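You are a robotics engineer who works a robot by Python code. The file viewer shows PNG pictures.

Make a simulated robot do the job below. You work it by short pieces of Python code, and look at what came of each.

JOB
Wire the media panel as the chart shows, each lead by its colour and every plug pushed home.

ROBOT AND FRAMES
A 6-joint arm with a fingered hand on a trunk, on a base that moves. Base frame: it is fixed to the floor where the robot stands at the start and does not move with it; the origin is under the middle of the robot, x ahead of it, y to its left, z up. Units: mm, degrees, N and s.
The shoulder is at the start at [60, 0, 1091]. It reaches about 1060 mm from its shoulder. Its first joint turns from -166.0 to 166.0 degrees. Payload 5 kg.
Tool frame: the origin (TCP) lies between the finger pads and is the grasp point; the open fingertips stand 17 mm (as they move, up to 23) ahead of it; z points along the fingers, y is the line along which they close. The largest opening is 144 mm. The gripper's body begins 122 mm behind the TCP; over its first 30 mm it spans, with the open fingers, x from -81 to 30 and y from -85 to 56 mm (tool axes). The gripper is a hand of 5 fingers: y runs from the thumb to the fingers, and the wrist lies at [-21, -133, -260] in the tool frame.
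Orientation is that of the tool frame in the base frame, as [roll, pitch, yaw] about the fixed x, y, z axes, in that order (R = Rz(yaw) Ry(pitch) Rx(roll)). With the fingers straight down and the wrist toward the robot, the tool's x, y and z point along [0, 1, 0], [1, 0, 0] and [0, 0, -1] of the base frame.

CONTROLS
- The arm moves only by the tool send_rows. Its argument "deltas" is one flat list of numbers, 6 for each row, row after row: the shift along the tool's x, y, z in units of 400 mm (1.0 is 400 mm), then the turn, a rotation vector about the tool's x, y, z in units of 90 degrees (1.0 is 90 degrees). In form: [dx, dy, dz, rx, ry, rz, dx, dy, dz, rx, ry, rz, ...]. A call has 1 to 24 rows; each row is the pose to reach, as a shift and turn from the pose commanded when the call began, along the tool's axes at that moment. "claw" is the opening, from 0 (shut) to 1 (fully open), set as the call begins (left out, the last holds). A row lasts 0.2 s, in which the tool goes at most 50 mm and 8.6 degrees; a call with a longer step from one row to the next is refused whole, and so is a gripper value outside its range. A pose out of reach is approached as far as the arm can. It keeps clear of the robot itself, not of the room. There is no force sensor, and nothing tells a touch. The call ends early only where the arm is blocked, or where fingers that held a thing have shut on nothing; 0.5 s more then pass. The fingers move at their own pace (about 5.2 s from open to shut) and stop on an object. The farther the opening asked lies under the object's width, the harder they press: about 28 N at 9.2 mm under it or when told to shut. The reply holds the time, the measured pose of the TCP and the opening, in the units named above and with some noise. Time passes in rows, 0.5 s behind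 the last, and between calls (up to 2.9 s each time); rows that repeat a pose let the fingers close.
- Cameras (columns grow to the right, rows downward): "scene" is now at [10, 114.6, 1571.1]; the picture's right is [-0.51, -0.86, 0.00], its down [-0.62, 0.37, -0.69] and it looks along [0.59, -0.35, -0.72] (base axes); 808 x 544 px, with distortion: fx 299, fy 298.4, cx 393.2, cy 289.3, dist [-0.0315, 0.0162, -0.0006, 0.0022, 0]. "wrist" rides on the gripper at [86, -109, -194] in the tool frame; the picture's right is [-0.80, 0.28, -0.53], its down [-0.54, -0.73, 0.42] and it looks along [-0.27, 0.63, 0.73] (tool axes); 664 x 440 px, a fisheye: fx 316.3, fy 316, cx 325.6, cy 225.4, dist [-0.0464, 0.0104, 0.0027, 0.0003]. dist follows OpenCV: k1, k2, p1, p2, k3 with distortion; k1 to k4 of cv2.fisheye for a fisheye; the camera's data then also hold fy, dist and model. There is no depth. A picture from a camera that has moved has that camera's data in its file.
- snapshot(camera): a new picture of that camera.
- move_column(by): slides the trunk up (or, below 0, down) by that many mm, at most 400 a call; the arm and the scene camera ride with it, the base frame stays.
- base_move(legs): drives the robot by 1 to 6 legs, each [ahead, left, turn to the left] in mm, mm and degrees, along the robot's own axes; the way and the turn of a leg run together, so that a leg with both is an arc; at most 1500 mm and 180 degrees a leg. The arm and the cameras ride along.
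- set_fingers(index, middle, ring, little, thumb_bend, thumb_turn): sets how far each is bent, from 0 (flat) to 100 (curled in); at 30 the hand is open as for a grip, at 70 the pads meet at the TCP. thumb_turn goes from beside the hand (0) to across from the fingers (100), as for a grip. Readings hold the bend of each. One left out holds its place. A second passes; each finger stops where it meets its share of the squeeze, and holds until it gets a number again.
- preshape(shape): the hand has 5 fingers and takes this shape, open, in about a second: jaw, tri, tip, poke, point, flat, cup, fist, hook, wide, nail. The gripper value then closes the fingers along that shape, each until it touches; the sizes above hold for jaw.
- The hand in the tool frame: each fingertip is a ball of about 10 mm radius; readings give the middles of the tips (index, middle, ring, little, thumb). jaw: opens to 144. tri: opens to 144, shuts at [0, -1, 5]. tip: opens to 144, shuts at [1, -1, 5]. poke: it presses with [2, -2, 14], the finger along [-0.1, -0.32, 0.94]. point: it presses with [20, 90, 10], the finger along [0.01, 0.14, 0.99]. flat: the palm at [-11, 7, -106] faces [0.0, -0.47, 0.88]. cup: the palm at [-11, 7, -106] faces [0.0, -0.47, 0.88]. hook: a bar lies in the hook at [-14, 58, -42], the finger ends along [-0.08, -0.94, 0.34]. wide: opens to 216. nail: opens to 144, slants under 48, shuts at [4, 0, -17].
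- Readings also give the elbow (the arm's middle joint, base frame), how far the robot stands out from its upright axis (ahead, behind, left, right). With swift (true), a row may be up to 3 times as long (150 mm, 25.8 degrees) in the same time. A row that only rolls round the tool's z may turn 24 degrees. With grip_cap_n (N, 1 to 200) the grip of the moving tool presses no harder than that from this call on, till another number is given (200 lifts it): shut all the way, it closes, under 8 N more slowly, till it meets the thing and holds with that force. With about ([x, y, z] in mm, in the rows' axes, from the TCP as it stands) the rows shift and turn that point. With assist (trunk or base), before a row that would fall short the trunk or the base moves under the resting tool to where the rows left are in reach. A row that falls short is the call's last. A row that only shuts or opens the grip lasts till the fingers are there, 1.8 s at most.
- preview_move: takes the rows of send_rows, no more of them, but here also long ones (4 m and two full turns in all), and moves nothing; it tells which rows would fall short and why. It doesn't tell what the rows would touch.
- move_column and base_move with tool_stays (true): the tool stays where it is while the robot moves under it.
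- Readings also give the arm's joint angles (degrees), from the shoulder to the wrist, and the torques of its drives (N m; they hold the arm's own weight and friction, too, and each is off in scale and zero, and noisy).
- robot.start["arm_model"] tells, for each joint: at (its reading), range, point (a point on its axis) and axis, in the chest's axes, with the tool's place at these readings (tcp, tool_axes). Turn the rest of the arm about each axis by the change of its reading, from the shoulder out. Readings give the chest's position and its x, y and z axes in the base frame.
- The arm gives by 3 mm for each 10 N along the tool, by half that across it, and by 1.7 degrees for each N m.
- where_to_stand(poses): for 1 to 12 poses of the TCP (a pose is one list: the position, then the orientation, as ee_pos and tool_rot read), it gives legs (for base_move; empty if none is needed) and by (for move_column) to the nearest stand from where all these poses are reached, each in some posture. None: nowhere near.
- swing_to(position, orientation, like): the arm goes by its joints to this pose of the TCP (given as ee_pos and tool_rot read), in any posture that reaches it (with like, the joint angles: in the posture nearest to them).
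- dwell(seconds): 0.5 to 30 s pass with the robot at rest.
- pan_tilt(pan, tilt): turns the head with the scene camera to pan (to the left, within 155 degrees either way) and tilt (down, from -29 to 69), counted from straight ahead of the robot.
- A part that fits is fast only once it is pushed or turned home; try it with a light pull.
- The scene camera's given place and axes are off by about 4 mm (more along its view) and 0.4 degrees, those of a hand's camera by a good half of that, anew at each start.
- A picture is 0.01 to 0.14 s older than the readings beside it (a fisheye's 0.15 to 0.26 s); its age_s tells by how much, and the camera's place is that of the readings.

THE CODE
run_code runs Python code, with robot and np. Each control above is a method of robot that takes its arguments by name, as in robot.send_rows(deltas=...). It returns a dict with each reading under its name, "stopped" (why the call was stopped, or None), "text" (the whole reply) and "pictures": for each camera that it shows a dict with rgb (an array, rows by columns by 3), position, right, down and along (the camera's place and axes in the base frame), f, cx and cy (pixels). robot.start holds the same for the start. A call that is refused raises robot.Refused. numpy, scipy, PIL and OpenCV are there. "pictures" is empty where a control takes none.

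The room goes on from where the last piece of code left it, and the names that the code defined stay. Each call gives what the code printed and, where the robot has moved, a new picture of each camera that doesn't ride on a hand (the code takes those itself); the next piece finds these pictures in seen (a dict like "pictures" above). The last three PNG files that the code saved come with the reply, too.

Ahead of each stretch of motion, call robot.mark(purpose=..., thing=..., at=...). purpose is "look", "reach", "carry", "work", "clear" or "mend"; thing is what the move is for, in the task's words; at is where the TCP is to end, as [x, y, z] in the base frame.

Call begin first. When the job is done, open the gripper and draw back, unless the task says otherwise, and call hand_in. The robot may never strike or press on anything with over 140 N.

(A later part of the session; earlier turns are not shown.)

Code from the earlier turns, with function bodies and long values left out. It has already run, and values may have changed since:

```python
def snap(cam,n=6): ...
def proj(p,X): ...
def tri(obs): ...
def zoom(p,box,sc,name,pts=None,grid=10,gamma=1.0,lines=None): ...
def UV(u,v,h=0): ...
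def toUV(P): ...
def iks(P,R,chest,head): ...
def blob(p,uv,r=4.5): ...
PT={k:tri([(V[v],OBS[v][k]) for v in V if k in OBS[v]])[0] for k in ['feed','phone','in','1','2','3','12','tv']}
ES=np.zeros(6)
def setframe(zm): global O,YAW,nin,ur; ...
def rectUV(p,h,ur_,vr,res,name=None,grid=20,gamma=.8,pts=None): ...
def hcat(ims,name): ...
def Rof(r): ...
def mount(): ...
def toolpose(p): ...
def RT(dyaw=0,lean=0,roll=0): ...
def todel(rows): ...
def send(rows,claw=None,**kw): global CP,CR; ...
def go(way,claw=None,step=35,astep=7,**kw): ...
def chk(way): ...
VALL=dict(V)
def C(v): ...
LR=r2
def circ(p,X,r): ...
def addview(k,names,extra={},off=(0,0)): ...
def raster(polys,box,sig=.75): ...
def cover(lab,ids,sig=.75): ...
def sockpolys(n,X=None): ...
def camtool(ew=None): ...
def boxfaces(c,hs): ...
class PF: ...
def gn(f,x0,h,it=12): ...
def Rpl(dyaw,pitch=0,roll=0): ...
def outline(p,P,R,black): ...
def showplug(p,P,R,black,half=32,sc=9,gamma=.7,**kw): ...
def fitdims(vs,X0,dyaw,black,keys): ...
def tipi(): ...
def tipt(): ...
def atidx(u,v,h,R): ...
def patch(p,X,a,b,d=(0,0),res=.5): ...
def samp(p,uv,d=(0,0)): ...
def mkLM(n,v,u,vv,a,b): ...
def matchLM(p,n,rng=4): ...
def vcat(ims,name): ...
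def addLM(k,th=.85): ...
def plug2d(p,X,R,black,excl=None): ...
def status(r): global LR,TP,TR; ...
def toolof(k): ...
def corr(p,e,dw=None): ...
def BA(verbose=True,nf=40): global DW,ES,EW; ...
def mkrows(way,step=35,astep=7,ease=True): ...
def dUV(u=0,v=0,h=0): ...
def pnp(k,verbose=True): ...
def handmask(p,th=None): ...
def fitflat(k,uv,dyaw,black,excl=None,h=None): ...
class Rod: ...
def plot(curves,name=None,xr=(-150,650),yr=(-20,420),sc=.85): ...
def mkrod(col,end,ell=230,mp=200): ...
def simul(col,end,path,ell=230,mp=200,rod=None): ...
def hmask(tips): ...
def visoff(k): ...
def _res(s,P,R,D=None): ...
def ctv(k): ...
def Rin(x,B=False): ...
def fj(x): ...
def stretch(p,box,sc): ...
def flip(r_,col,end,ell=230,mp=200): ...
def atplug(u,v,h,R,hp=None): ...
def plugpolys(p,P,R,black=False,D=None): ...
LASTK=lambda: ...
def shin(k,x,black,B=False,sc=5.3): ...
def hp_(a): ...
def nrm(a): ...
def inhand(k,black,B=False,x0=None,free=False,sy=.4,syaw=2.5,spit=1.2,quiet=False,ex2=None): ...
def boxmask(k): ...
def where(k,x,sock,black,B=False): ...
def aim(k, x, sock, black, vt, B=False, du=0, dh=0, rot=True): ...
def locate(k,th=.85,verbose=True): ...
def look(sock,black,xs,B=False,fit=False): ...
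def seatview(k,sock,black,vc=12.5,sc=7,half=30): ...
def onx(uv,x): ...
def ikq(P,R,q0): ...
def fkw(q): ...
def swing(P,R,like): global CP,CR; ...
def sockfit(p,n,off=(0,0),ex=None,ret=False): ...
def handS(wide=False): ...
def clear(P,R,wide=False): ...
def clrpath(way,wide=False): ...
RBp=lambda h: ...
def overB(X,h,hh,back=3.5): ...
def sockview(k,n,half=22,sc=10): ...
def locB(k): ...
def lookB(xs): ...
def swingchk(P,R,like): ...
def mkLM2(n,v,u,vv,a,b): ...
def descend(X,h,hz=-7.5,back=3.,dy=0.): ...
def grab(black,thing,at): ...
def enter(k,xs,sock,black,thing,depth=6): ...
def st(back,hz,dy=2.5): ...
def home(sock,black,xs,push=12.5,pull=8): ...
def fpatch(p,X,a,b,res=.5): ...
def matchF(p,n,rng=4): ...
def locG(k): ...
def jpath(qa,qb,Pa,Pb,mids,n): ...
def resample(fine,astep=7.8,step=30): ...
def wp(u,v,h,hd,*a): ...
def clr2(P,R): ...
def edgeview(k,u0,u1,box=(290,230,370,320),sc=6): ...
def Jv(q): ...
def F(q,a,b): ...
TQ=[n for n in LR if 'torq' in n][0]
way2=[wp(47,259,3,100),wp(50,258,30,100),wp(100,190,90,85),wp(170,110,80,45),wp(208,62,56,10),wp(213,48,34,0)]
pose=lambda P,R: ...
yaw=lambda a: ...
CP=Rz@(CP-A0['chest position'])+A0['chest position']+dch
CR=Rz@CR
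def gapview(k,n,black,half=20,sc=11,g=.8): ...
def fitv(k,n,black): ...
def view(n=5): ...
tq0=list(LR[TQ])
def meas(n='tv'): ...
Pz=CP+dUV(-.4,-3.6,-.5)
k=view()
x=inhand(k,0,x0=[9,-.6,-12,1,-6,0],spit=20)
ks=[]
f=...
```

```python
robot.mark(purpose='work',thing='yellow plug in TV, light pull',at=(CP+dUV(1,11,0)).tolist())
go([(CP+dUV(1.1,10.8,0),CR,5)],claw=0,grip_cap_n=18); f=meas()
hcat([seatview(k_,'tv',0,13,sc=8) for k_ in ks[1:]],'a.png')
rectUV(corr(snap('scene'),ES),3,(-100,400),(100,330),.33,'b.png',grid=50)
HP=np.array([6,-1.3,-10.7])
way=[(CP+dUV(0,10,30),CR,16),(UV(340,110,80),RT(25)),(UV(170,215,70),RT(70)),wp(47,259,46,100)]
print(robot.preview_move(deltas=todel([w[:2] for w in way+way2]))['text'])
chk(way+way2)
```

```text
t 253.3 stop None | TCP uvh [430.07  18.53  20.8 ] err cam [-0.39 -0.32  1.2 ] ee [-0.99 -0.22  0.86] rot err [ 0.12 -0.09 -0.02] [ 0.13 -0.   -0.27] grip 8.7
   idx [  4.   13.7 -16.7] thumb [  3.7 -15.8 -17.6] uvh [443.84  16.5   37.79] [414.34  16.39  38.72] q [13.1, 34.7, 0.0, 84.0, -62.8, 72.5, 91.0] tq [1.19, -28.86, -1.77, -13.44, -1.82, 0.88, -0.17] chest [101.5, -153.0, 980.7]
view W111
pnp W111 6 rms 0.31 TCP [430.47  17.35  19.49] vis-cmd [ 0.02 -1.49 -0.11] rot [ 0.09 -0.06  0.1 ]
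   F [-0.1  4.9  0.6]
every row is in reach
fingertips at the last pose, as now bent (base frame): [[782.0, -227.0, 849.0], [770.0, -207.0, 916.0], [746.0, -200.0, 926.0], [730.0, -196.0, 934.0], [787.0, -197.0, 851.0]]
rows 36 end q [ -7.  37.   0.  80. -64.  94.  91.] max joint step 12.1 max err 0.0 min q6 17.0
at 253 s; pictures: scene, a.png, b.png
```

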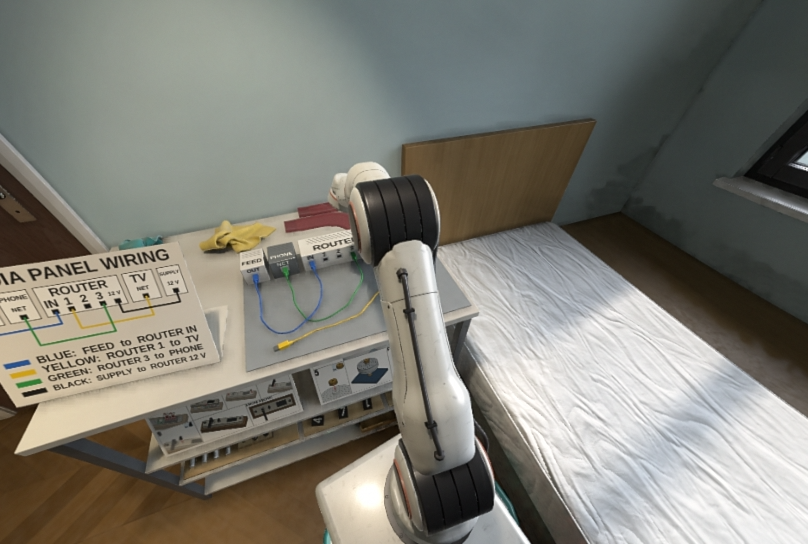

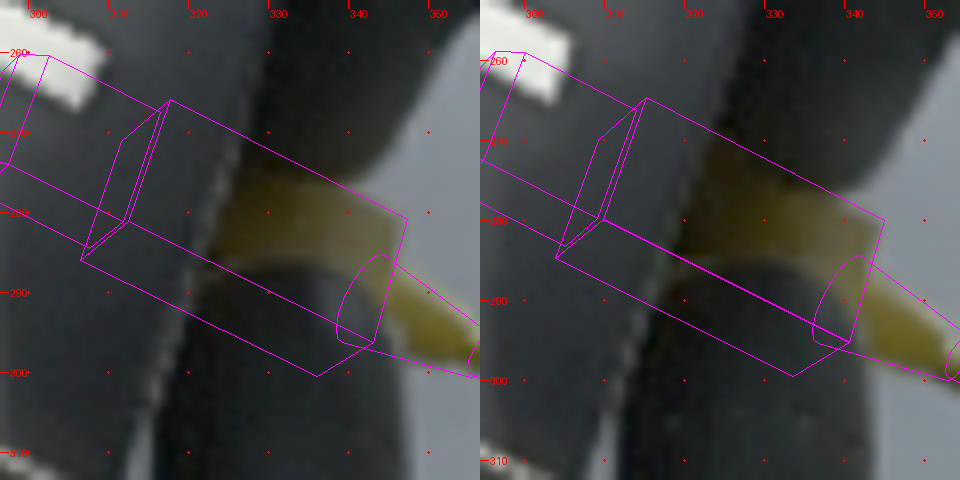

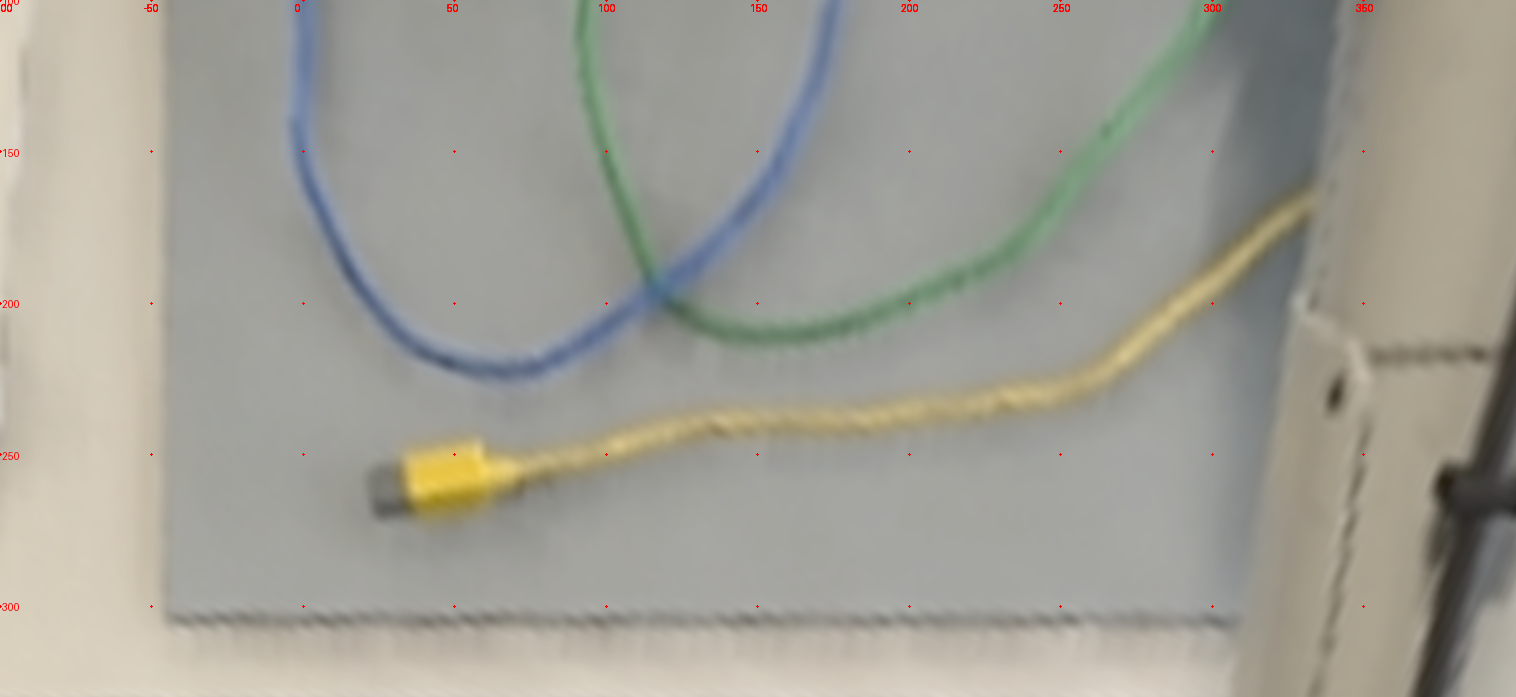

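```python
robot.mark(purpose='clear',thing='yellow plug in TV',at=(CP+dUV(0,10,30)).tolist())
P1=CP+dUV(0,-2,0); send([(P1,CR),(P1,CR)],claw=.145)
if LR['grip_width']<13: send([(CP,CR)])
robot.mark(purpose='reach',thing='yellow lead, left plug',at=wp(47,259,3,100)[0].tolist())
go([(CP+dUV(0,10,30),CR,16),(UV(385,75,64),RT(12))])
k=view(); locate(k); km=k
go([(UV(290,145,72),RT(40)),(UV(160,220,66),RT(75)),wp(47,259,46,100)])
k=view(); locate(k); print(DW[k]); hm=hmask(VALL[k]['tips'])
XL,hL=fitflat(k,proj(C(k),UV(47,259,5))[0],100,0,hm)
hcat([zoom(VALL[k],(0,0,664,440),1.5,None,grid=50,gamma=.7),showplug(C(k),XL,Rpl(hL),0,half=36,sc=8,gamma=.7)],'a.png')
hcat([gapview(km,'tv',0),gapview(km,'3',0),gapview(km,'12',1)],'b.png')
for n,bl in (('tv',0),('3',0),('12',1),('sup',1)): print(n,fitv(km,n,bl))
```

```text
t 254.9 stop None | TCP uvh [429.43  16.63  21.55] err cam [-1.02 -0.22  1.95] ee [-1.12  0.48 -0.24] rot err [ 0.11 -0.13  0.09] [ 0.12 -0.1  -0.17] grip 21.2
   idx [  4.2  21.7 -14.9] thumb [  3.  -22.6 -18. ] uvh [451.21  14.38  36.75] [406.9   15.06  39.81] q [13.1, 35.0, 0.0, 83.5, -62.9, 72.9, 90.8] tq [0.41, -30.65, -1.97, -15.07, -2.14, -0.4, 0.02] chest [99.7, -153.8, 980.9]
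t 256.8 stop None | TCP uvh [383.78  73.79  64.18] err cam [-1.22 -1.21  0.18] ee [-1.82 -1.24 -0.85] rot err [-0.03 -0.14  0.19] [-0.1  -0.1   0.03] grip 21.2
   idx [  4.2  21.7 -14.9] thumb [  3.  -22.6 -18. ] uvh [404.15  65.2   79.08] [361.03  75.43  82.16] q [9.5, 22.8, 0.0, 95.3, -62.3, 72.2, 79.5] tq [0.36, -24.86, -1.7, -15.17, -1.98, -0.26, 0.02] chest [99.5, -153.6, 980.9]
view W112
pnp W112 12 rms 0.13 TCP [384.13  74.22  65.  ] vis-cmd [-0.87 -0.78  1.  ] rot [0.01 0.26 0.32]
t 260.8 stop None | TCP uvh [ 53.07 256.99  36.65] err cam [0.39 0.31 1.35] ee [-0.66  0.86 -0.45] rot err [-0.05 -0.15  0.35] [ 0.1  -0.1   0.13] grip 21.2
   idx [  4.2  21.7 -14.9] thumb [  3.  -22.6 -18. ] uvh [ 45.26 236.32  51.56] [ 53.86 279.8   54.62] q [-19.8, -6.9, 0.0, 136.5, -45.0, 22.2, 48.6] tq [0.8, -13.63, -2.15, -15.3, -0.49, -1.31, 0.08] chest [98.2, -153.8, 980.9]
view W113
pnp W113 2 rms 0.06 TCP [ 52.33 258.34  35.72] vis-cmd [-0.35  1.66  0.42] rot [-0.1  -0.12  0.24]
[ 0.35  0.32  0.05  0.03 -0.05  0.11]
plug at [ 48.59 260.62   4.51] heading 99.4 rms 1.03
tv (array([-0.08, -0.51, -2.7 ]), np.float64(2.641988240113098))
3 (array([-0.35, -2.14, -2.46]), np.float64(2.3751613375437053))
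12 (array([-0.76, -0.17, -2.13]), np.float64(3.134913745056766))
sup (array([-0.29,  1.23, -3.29]), np.float64(2.7511658961667456))
at 261 s; pictures: scene, a.png, b.png
```

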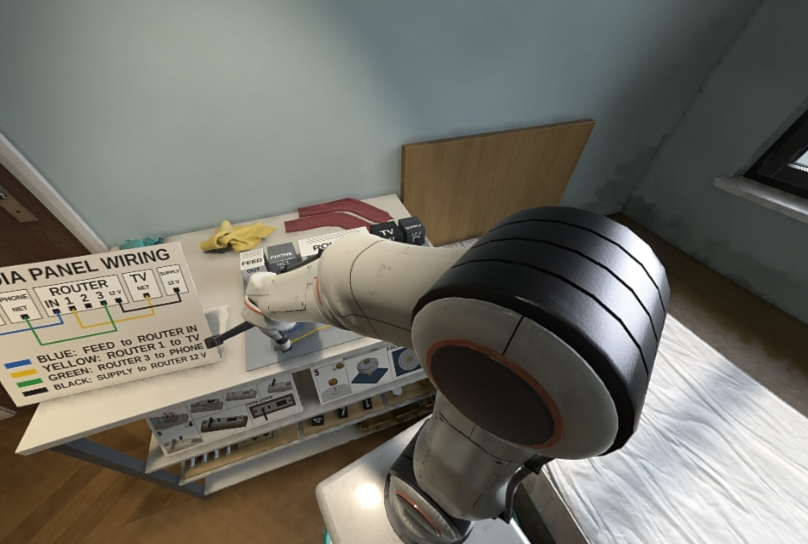

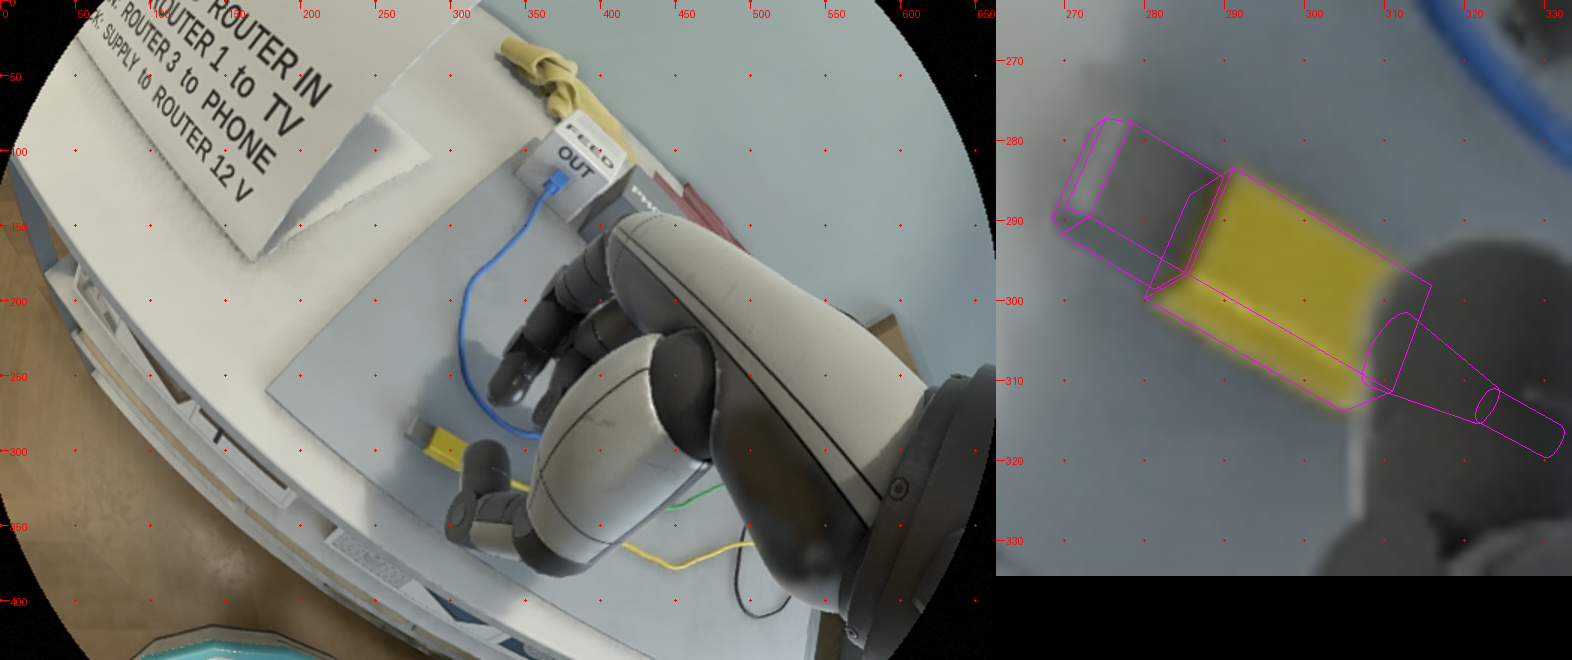

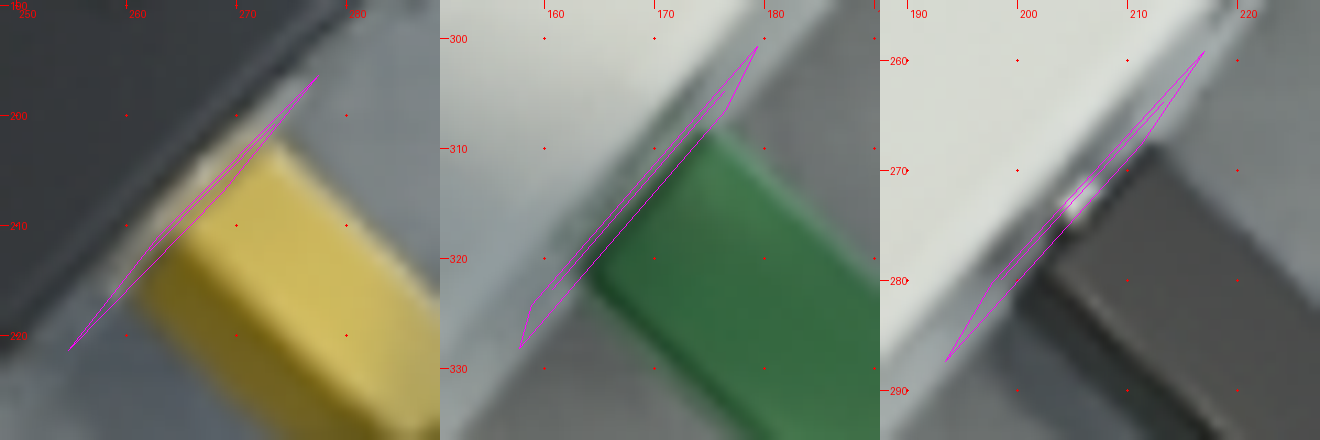

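```python
descend(XL,hL,back=5.)
k=view(); x=inhand(k,0,free=True,x0=[8,0,-11.5,0,0,0])
hcat([zoom(VALL[k],(150,150,500,440),2.5,None,grid=50,gamma=.7),shin(k,x,0,sc=8)],'a.png')
```

```text
t 262.2 stop None | TCP uvh [ 57.88 257.03  -6.33] err cam [ 0.52 -0.08  1.17] ee [-1.45  0.54  1.75] rot err [ 0.17 -0.11 -0.14] [ 0.1  -0.   -0.46] grip 21.2
   idx [  4.2  21.7 -14.9] thumb [  3.  -22.6 -18. ] uvh [ 50.1  236.29   8.49] [ 58.63 279.77  11.73] q [-19.0, -1.9, 0.0, 138.9, -61.4, 15.9, 68.4] tq [-0.02, -14.24, -1.84, -14.33, -0.55, -0.75, 0.08] chest [98.3, -153.8, 980.9]
view W114
inhand W114 [  8.59  -1.15 -11.    -0.51   0.38  -0.85] mid [  3.6   -0.45 -16.45] rms 1.41 tip [ 34.49  -0.92 -11.17]
at 262 s; pictures: scene, a.png
```

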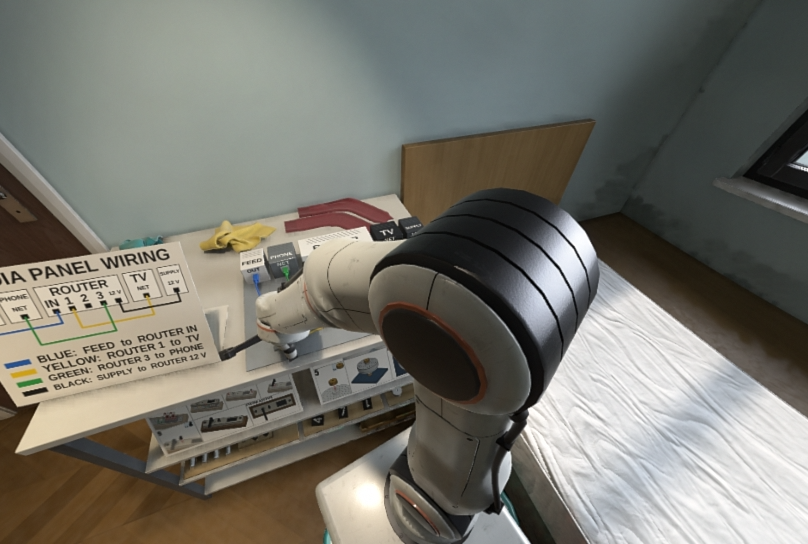

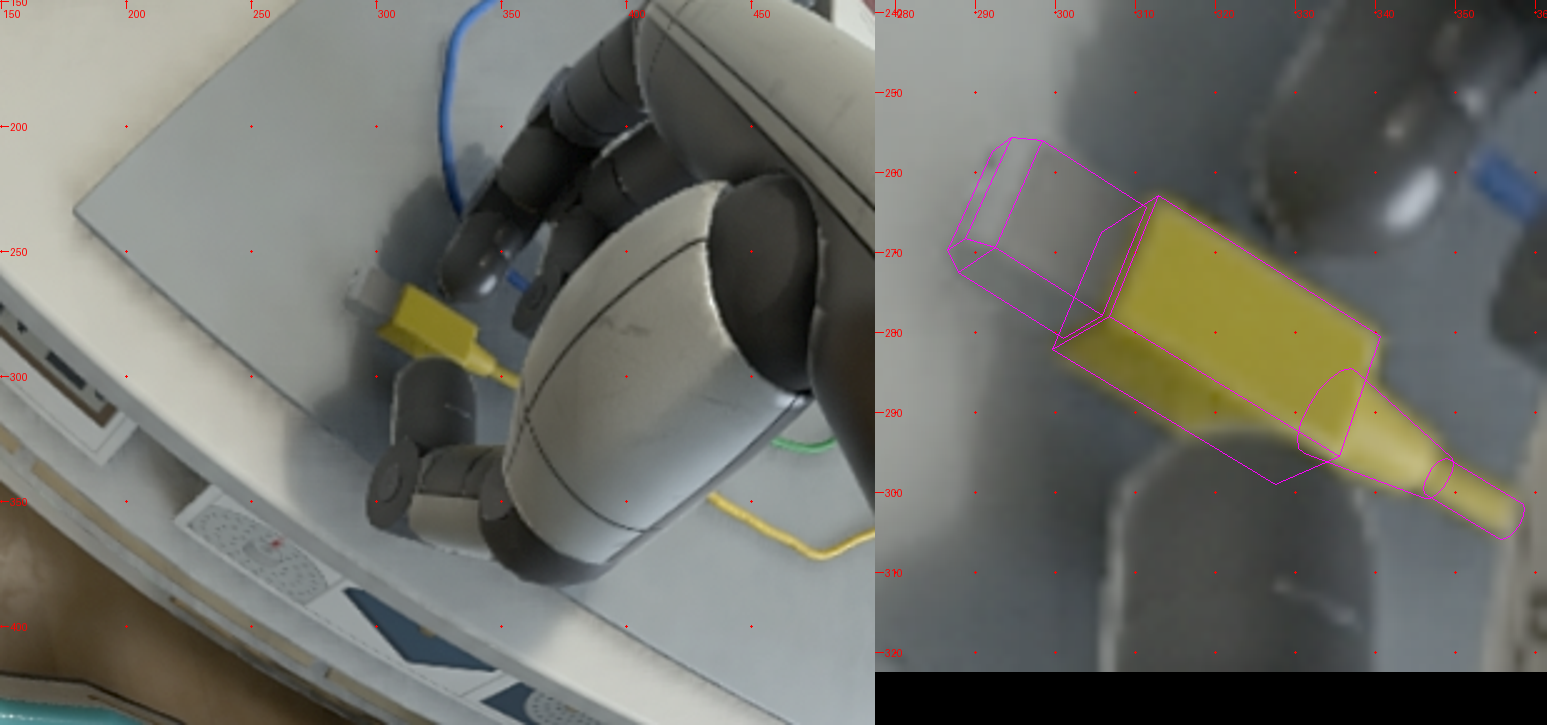

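```python
HP=np.array([8.3,-1.3,-10.7])
way=[wp(85,195,85,92),wp(140,125,90,64),wp(192,78,68,24),wp(211,56,48,4),wp(213,46,34,0,12)]
grab(0,'yellow plug to ROUTER 1',atplug(213,13,32,RT(0)).tolist())
if 4<LR['grip_width']<18:
    way=[(CP+dUV(1,-1,20),CR,8)]+way; chk(way); clrpath(way)
    go(way,claw=0,grip_cap_n=18)
    k=view(); locate(k); print(DW[k]); x=inhand(k,0,x0=[8.3,-1.3,-10.7,0,0,0]); where(k,x,'1',0); xd=inhand(k,0,x0=x+[0,0,0,1,1,0],syaw=20,spit=5); where(k,xd,'1',0)
    hcat([zoom(VALL[k],(60,100,560,440),2,None,grid=50,gamma=.7,pts=proj(C(k),PT['1'])),shin(k,x,0,sc=7)],'a.png')
    rectUV(corr(snap('scene'),ES),3,(-100,600),(-60,330),.5,'b.png',grid=50)
```

```text
t 263.5 stop None | TCP uvh [ 58.   257.17  -6.26] err cam [0.65 0.06 2.04] ee [-1.35  0.52  2.75] rot err [ 0.15 -0.13 -0.14] [ 0.1  -0.1  -0.46] grip 9.1
   idx [  4.4  13.6 -15.6] thumb [  2.8 -17.1 -19.8] uvh [ 51.36 244.45   9.29] [ 58.02 274.45  13.57] q [-19.1, -1.9, 0.0, 139.0, -61.5, 16.0, 68.5] tq [-0.12, -14.31, -1.84, -14.34, -0.48, -0.76, 0.15] chest [98.3, -153.8, 980.9]
rows 22 end q [ -7.  37.   0.  79. -64.  94.  91.] max joint step 10.3 max err 0.0 min q6 16.0
box 38.3 index row 21 | chart 93.6 camera row 13 | mat -2.0 index row 0 | 
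t 268.8 stop None | TCP uvh [214.71  54.26  23.66] err cam [ 0.41 -0.04  0.36] ee [0.69 1.08 0.15] rot err [ 0.29 -0.06 -0.13] [ 0.3  -0.1  -0.27] grip 7.1
   idx [  6.5  12.6 -14.9] thumb [  3.5 -15.1 -19.1] uvh [227.37  47.72  38.49] [199.69  50.77  42.83] q [-6.6, 36.5, 0.0, 80.1, -63.9, 93.4, 91.0] tq [0.24, -29.79, -2.1, -14.5, -2.01, 0.01, 0.08] chest [100.6, -152.6, 979.6]
view W115
pnp W115 9 rms 0.04 TCP [214.91  54.8   23.73] vis-cmd [0.61 0.5  0.43] rot [ 0.16  0.09 -0.11]
[ 1.28  0.31  0.19 -0.15 -0.12 -0.01]
inhand W115 [  8.82  -1.46 -10.04   2.55   0.13   3.48] mid [  5.    -1.25 -17.  ] rms 1.14 tip [ 34.7   -2.61 -10.1 ]
  rel socket: tip [-0.52 20.11  1.91] centre [ 0.68 45.98  1.8 ] yaw,pitch,roll [2.66 0.23 3.64]
inhand W115 [ 8.77 -1.4  -9.93  2.43  0.17  2.88] mid [  5.    -1.25 -17.  ] rms 1.11 tip [ 34.64  -2.5  -10.01]
  rel socket: tip [-0.41 20.16  1.81] centre [ 0.74 46.04  1.69] yaw,pitch,roll [2.55 0.26 3.04]
at 269 s; pictures: scene, a.png, b.png
```

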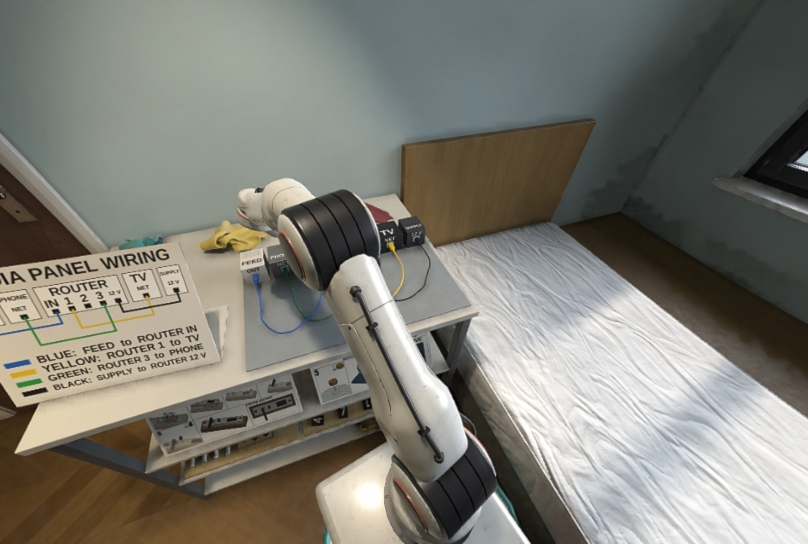

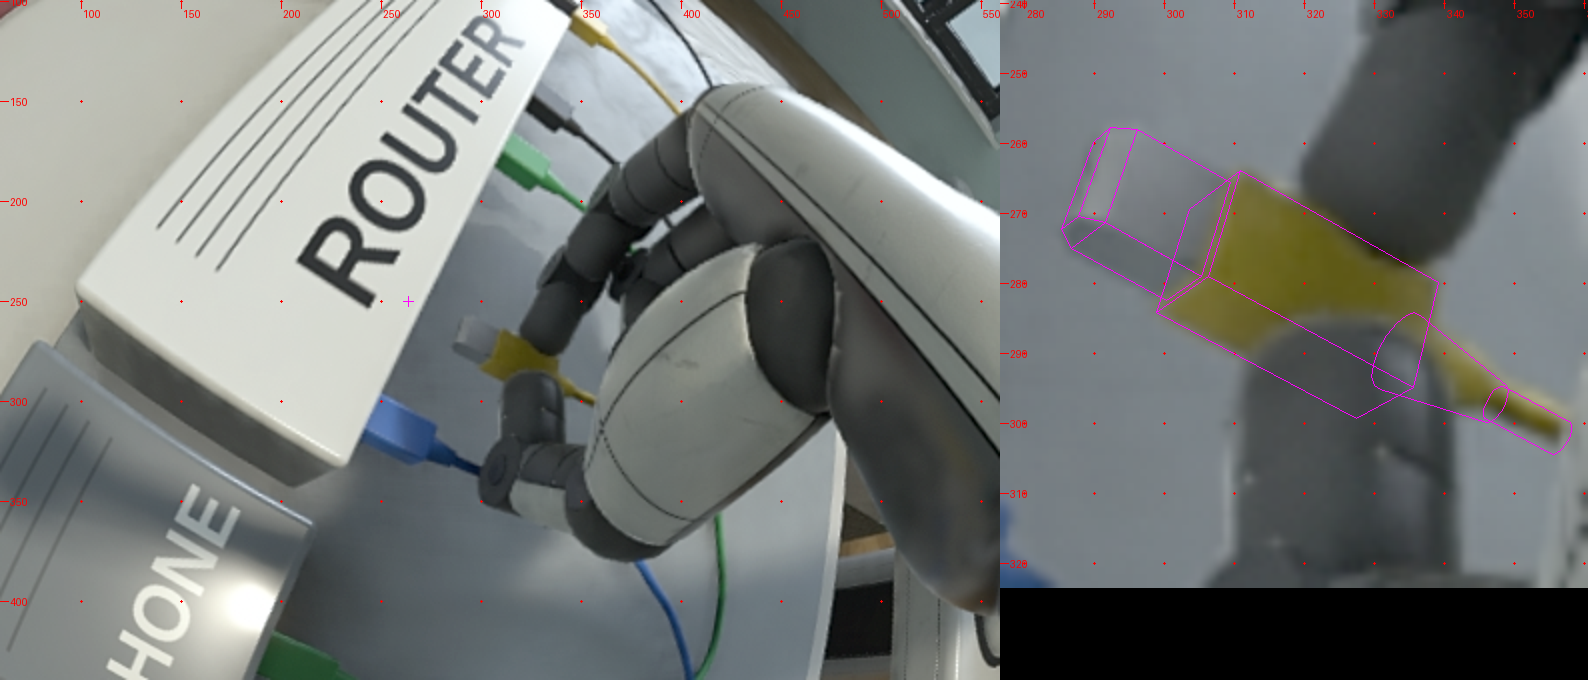

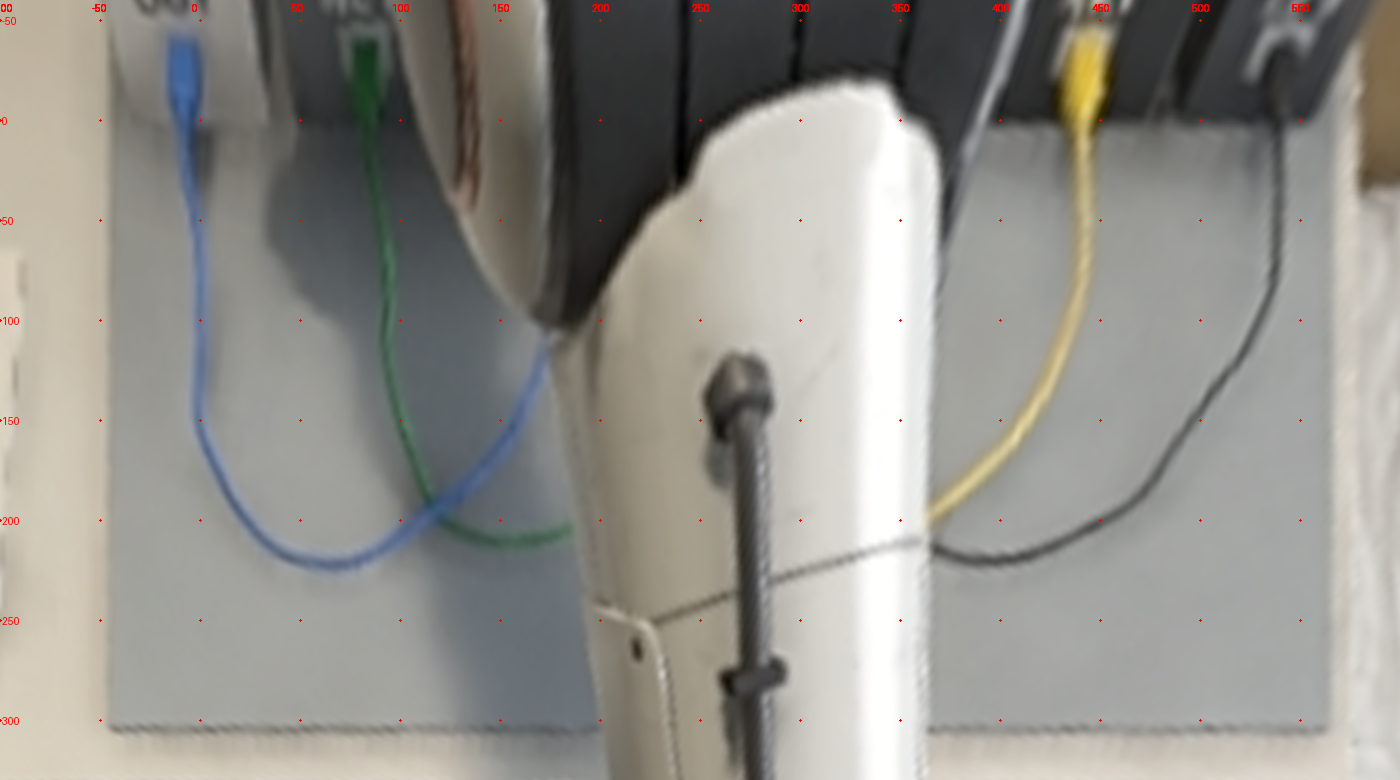

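```python
xs=np.array([8.9,-1.85,-10.2,1.5,0,0.]); tq0=list(LR[TQ])
Pa,Ra=aim(k,xs,'1',0,4.5)
robot.mark(purpose='work',thing='yellow plug into ROUTER 1',at=aim(k,xs,'1',0,-13)[0].tolist())
go([(Pa,Ra,6)]); ks=[]; f=meas(); k=ks[-1]
x=inhand(k,0,x0=x); t,_=where(k,x,'1',0); e=toUV(t)-toUV(PT['1'])
if abs(f)<2 and abs(e[0])<1 and abs(e[2])<1:
    go([(CP+dUV(-e[0]*.7,-3,-e[2]*.7),CR,2.5),(CP+dUV(-e[0]*.7,-e[1]-7,-e[2]*.7),CR,2.5)]); f=meas(); where(ks[-1],x,'1',0)
hcat([shin(k_,x,0,sc=8) for k_ in ks],'b.png'); zoom(VALL[ks[-1]],(200,200,420,400),4,'a.png',gamma=.7)
```

```text
t 270.0 stop None | TCP uvh [213.27  39.36  23.53] err cam [-0.52  0.5   2.17] ee [-0.58  0.38  2.69] rot err [ 0.12 -0.2   0.05] [ 0.17 -0.12  0.01] grip 7.1
   idx [  6.5  12.6 -14.9] thumb [  3.5 -15.1 -19.1] uvh [226.04  33.16  38.4 ] [198.27  35.33  42.6 ] q [-6.4, 40.0, 0.0, 74.4, -64.8, 97.1, 89.3] tq [0.33, -30.28, -2.12, -14.18, -2.11, 0.03, 0.08] chest [100.7, -152.6, 979.6]
view W116
pnp W116 9 rms 0.03 TCP [213.51  40.71  22.57] vis-cmd [-0.28  1.85  1.22] rot [ 0.08 -0.14  0.05]
   F [0.5 0.5 0.3]
inhand W116 [  9.14  -1.5  -10.15   1.63  -0.74   1.91] mid [  5.    -1.25 -17.  ] rms 1.12 tip [35.03 -2.24 -9.82]
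  rel socket: tip [-0.5   5.58  0.26] centre [-0.52 31.47  0.7 ] yaw,pitch,roll [-0.04 -0.97  1.83]
t 271.7 stop None | TCP uvh [213.21  28.71  22.52] err cam [-0.93  2.43  1.34] ee [-1.45  2.68  0.17] rot err [ 0.33 -0.19  0.1 ] [ 0.37 -0.12  0.01] grip 7.2
   idx [  6.5  12.6 -14.9] thumb [  3.5 -15.1 -19.1] uvh [226.05  22.52  37.35] [198.28  24.67  41.64] q [-6.0, 41.9, 0.0, 71.3, -65.0, 98.0, 87.8] tq [-0.25, -30.02, -2.14, -15.18, -2.1, -1.24, 0.26] chest [100.2, -152.7, 979.6]
view W117
pnp W117 9 rms 0.06 TCP [213.69  29.01  22.48] vis-cmd [-0.45  2.72  1.31] rot [ 0.26 -0.1   0.08]
   F [-0.9 -4.8 -2.2]
  rel socket: tip [-0.28 -6.12  0.2 ] centre [-0.31 19.78  0.62] yaw,pitch,roll [-0.07 -0.92  2.01]
at 272 s; pictures: scene, b.png, a.png
```

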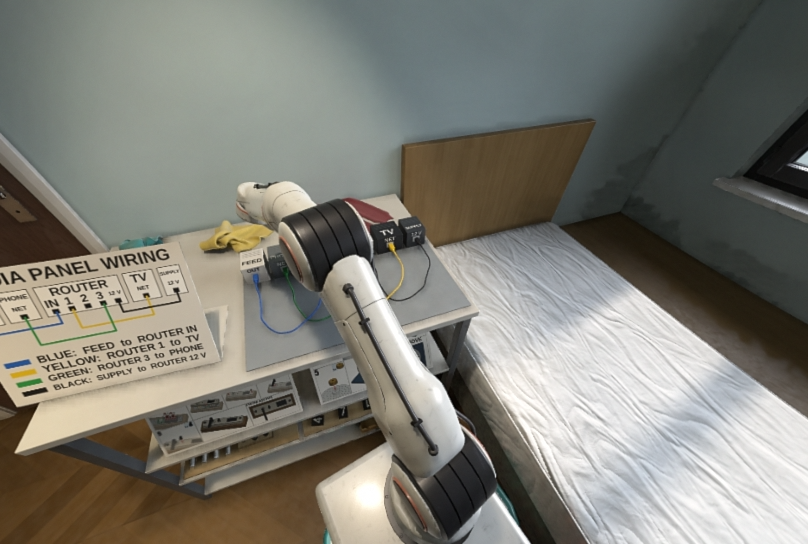

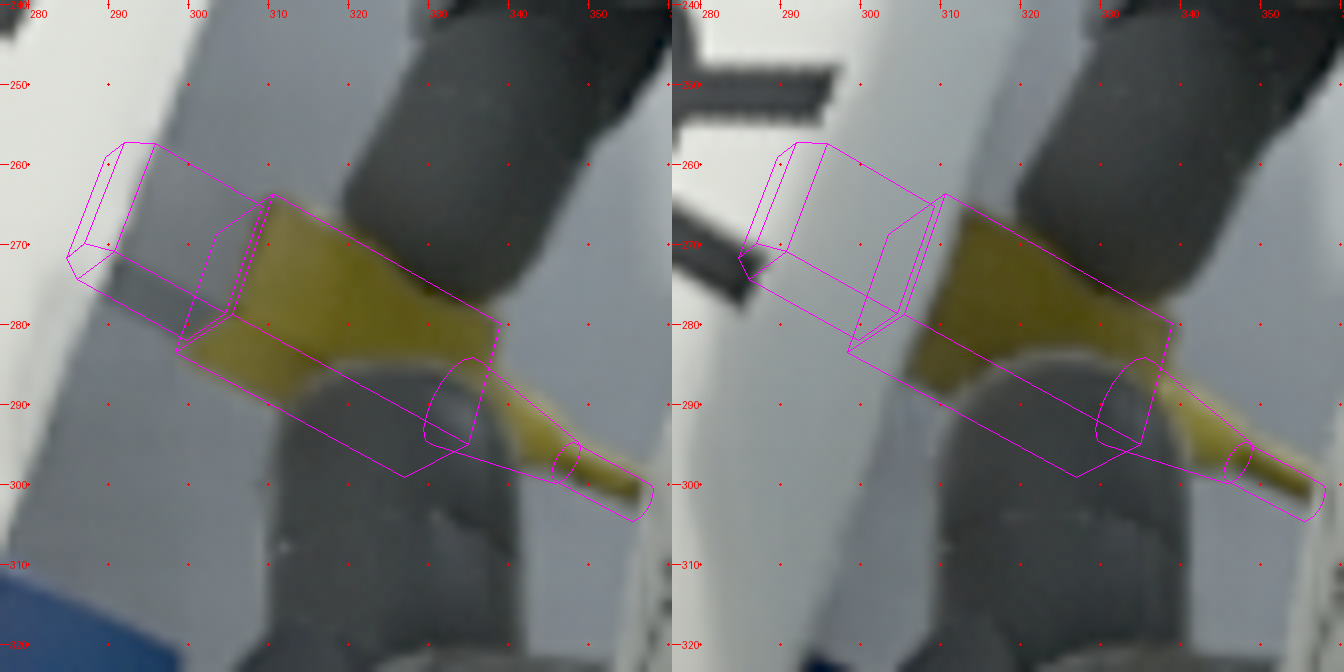

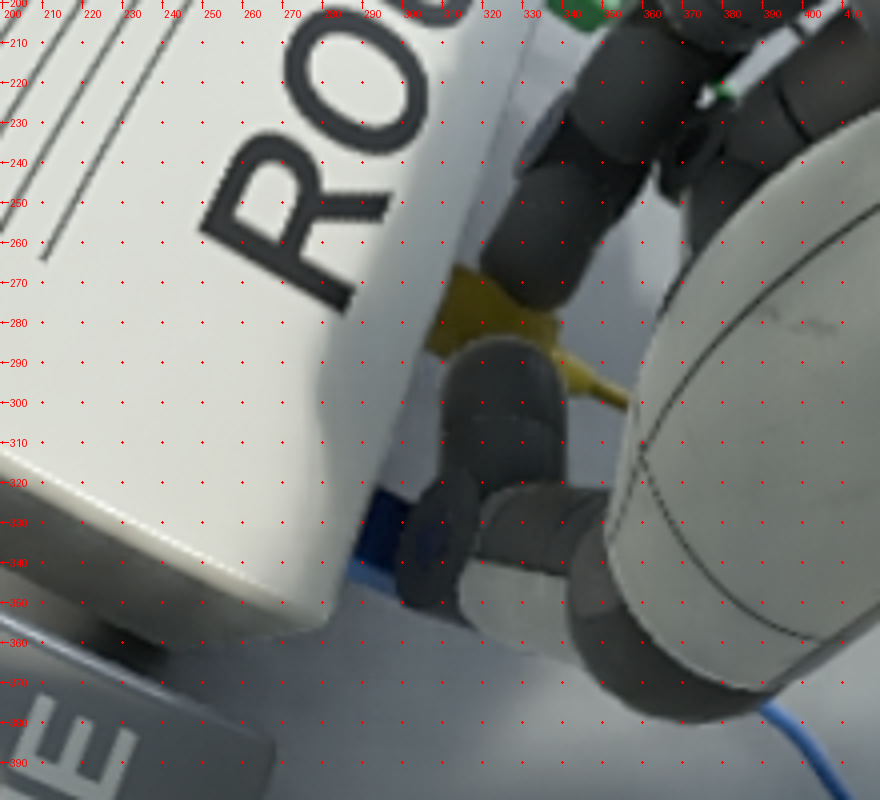

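```python
ks=[]
go([(CP+dUV(-1.2,-17.5,.6),CR,3)],claw=0,grip_cap_n=22); f=meas()
hcat([seatview(ks[-1],'1',0,13,sc=9),seatview('W110','tv',0,13,sc=9)],'b.png')
```

```text
t 273.4 stop None | TCP uvh [213.41  14.08  22.29] err cam [0.47 5.29 0.51] ee [-0.3   6.88  0.27] rot err [ 0.48 -0.15  0.4 ] [ 0.37 -0.12  0.31] grip 5.9
   idx [  3.8  14.  -15. ] thumb [ -0.5 -15.9 -18.5] uvh [227.62  10.72  37.19] [197.61  13.95  40.87] q [-5.7, 44.5, 0.0, 67.0, -65.7, 99.8, 85.9] tq [-1.33, -33.49, -1.75, -20.04, -2.89, -4.13, 0.7] chest [98.8, -152.6, 980.9]
view W118
pnp W118 9 rms 0.16 TCP [213.25  15.73  22.82] vis-cmd [0.31 6.95 1.04] rot [ 0.38 -0.08  0.4 ]
   F [ -3.8 -17.   -0.9]
at 273 s; pictures: scene, b.png
```

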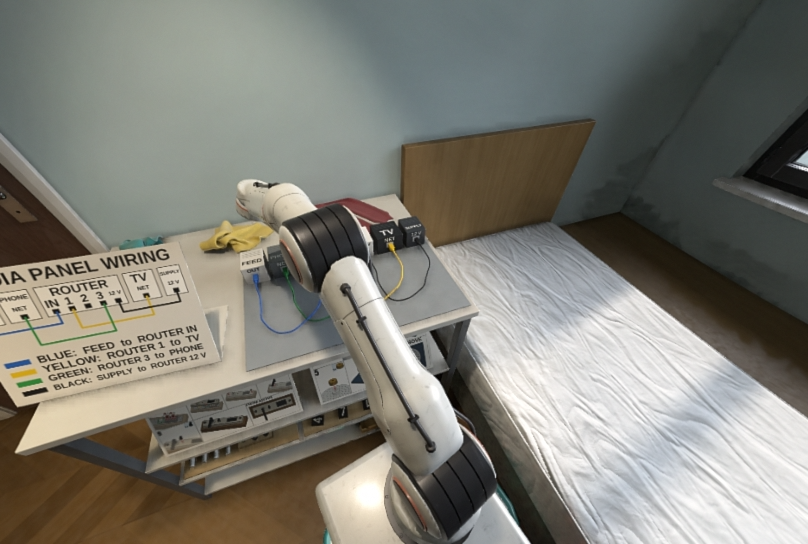

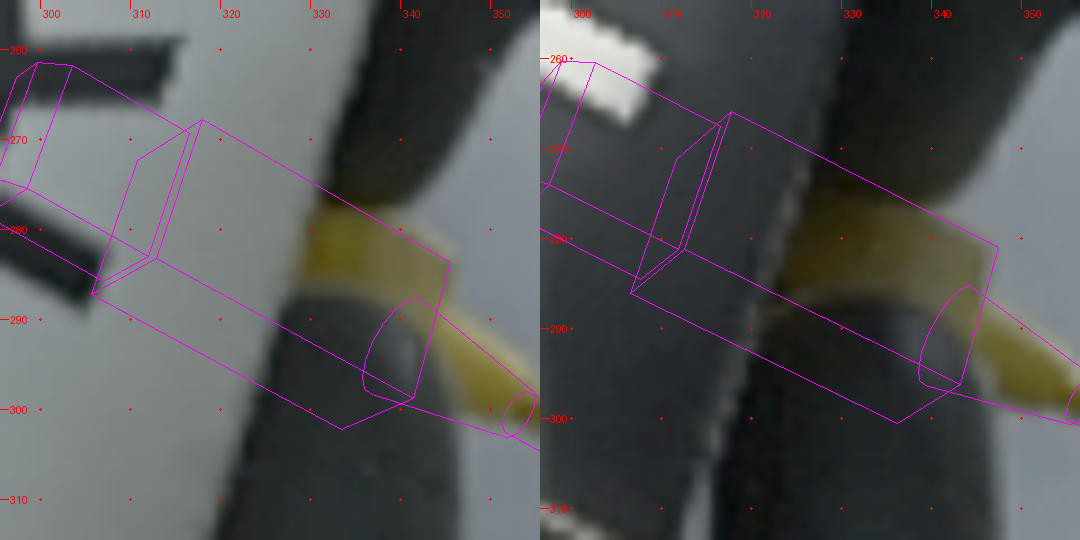

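```python
go([(CP+dUV(1.,10.5,0),CR,5)],claw=0,grip_cap_n=18); f=meas()
hcat([seatview(ks[-1],'1',0,13,sc=9),seatview('W72','3',0,13,sc=9)],'b.png')
```

```text
t 274.5 stop None | TCP uvh [213.31  16.67  23.67] err cam [-0.64 -2.62  1.9 ] ee [-0.13 -1.59  1.87] rot err [ 0.37 -0.01  0.1 ] [ 0.37 -0.02 -0.09] grip 5.8
   idx [  4.   12.9 -15.2] thumb [  2.4 -17.  -17.7] uvh [226.37  13.03  38.82] [196.45  13.73  41.43] q [-5.8, 43.3, 0.0, 68.7, -65.5, 98.9, 86.6] tq [-1.45, -32.31, -1.92, -12.81, -1.39, 1.04, -0.24] chest [101.0, -153.3, 980.8]
view W119
pnp W119 9 rms 0.12 TCP [213.46  17.25  22.98] vis-cmd [-0.48 -2.03  1.2 ] rot [0.31 0.29 0.06]
   F [-1.4  6.2  3. ]
at 275 s; pictures: scene, b.png
```

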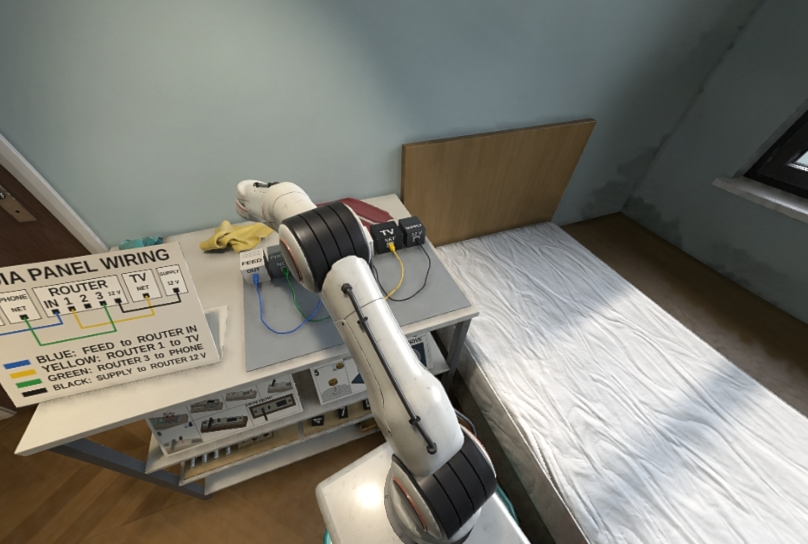

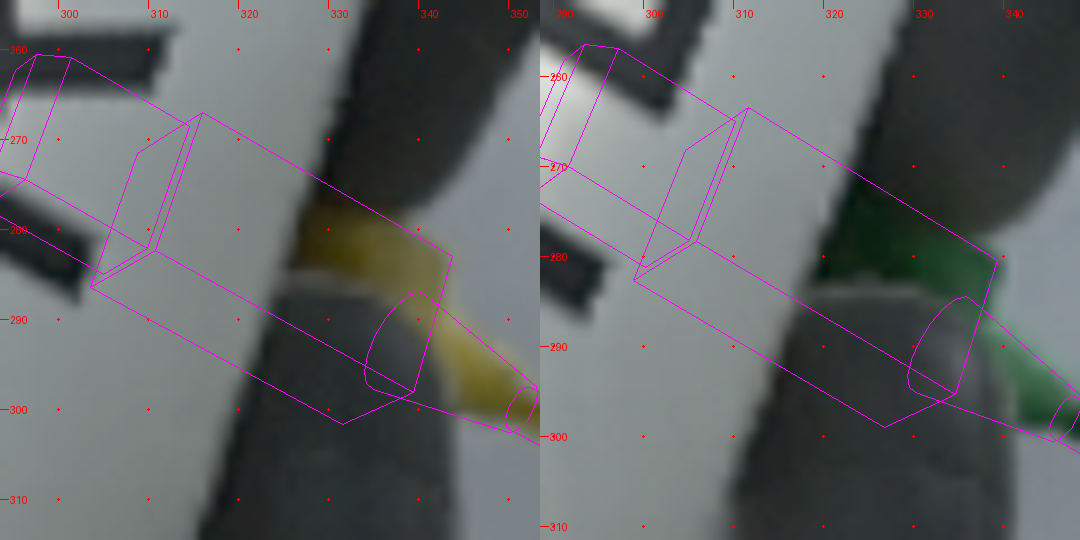

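```python
Pv=UV(232,62,70); Rv=RT(20)
robot.mark(purpose='clear',thing='yellow plug in ROUTER 1',at=Pv.tolist())
P0=CP.copy(); send([(P0+dUV(0,-2.5,1),CR),(P0+dUV(0,-2.5,2),CR),(P0+dUV(0,-2.3,3),CR)],claw=.11)
if LR['grip_width']<12: send([(CP,CR)])
way=[(CP+dUV(0,8,26),CR,16),(Pv,Rv)]; clrpath(way); go(way)
k=view(); locate(k); km2=k; print(toUV(C(k)['position']))
hcat([gapview(k,n,0,half=17,sc=9) for n in ('phone','in','1','3','12')],'b.png')
for n,bl in (('phone',0),('in',0),('1',0),('3',0),('12',1)): print(n,fitv(k,n,bl))
zoom(VALL[k],(0,0,664,440),2,'a.png',gamma=.8)
```

```text
t 275.6 stop None | TCP uvh [212.92  18.67  25.66] err cam [-1.02  1.68  0.89] ee [-0.99  0.45  0.77] rot err [ 0.24 -0.1   0.1 ] [ 0.27 -0.12 -0.09] grip 14.7
   idx [  4.4  17.3 -15.5] thumb [  2.3 -20.2 -18.6] uvh [230.36  14.73  41.13] [192.82  15.7   44.28] q [-5.8, 43.5, 0.0, 68.1, -65.9, 99.7, 86.1] tq [0.42, -31.15, -1.81, -14.2, -2.28, -0.12, 0.08] chest [99.4, -153.5, 982.0]
box 2.3 thumb row 0 | chart 117.0 wrist row 0 | mat 38.5 index row 0 | 
t 277.4 stop None | TCP uvh [232.26  62.94  69.51] err cam [ 0.26  0.94 -0.49] ee [-0.9  -0.06  0.15] rot err [ 0.05 -0.25 -0.13] [ 0.2  -0.2  -0.27] grip 16.8
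   idx [  4.4  19.5 -15.9] thumb [  2.  -18.4 -18.2] uvh [249.05  52.02  85.37] [214.29  67.31  87.71] q [-5.1, 24.6, 0.0, 91.6, -63.0, 78.6, 80.5] tq [0.19, -26.1, -1.6, -15.28, -2.26, -0.2, 0.17] chest [99.1, -153.6, 982.0]
view W120
pnp W120 17 rms 0.14 TCP [231.28  62.67  70.43] vis-cmd [-0.72  0.67  0.43] rot [ 0.06 -0.17  0.02]
[ 97.86  19.39 263.24]
phone (array([0.12, 0.81, 0.74]), np.float64(2.5319966280148223))
in (array([-0.48, -3.24,  0.52]), np.float64(2.8223255613769886))
1 (array([ 0.24, -1.21, -0.37]), np.float64(3.1480911978830304))
3 (array([ 0.06, -1.4 , -2.18]), np.float64(2.6421395178098934))
12 (array([-0.9 , -0.02, -4.65]), np.float64(2.9476746957227977))
at 277 s; pictures: scene, b.png, a.png
```

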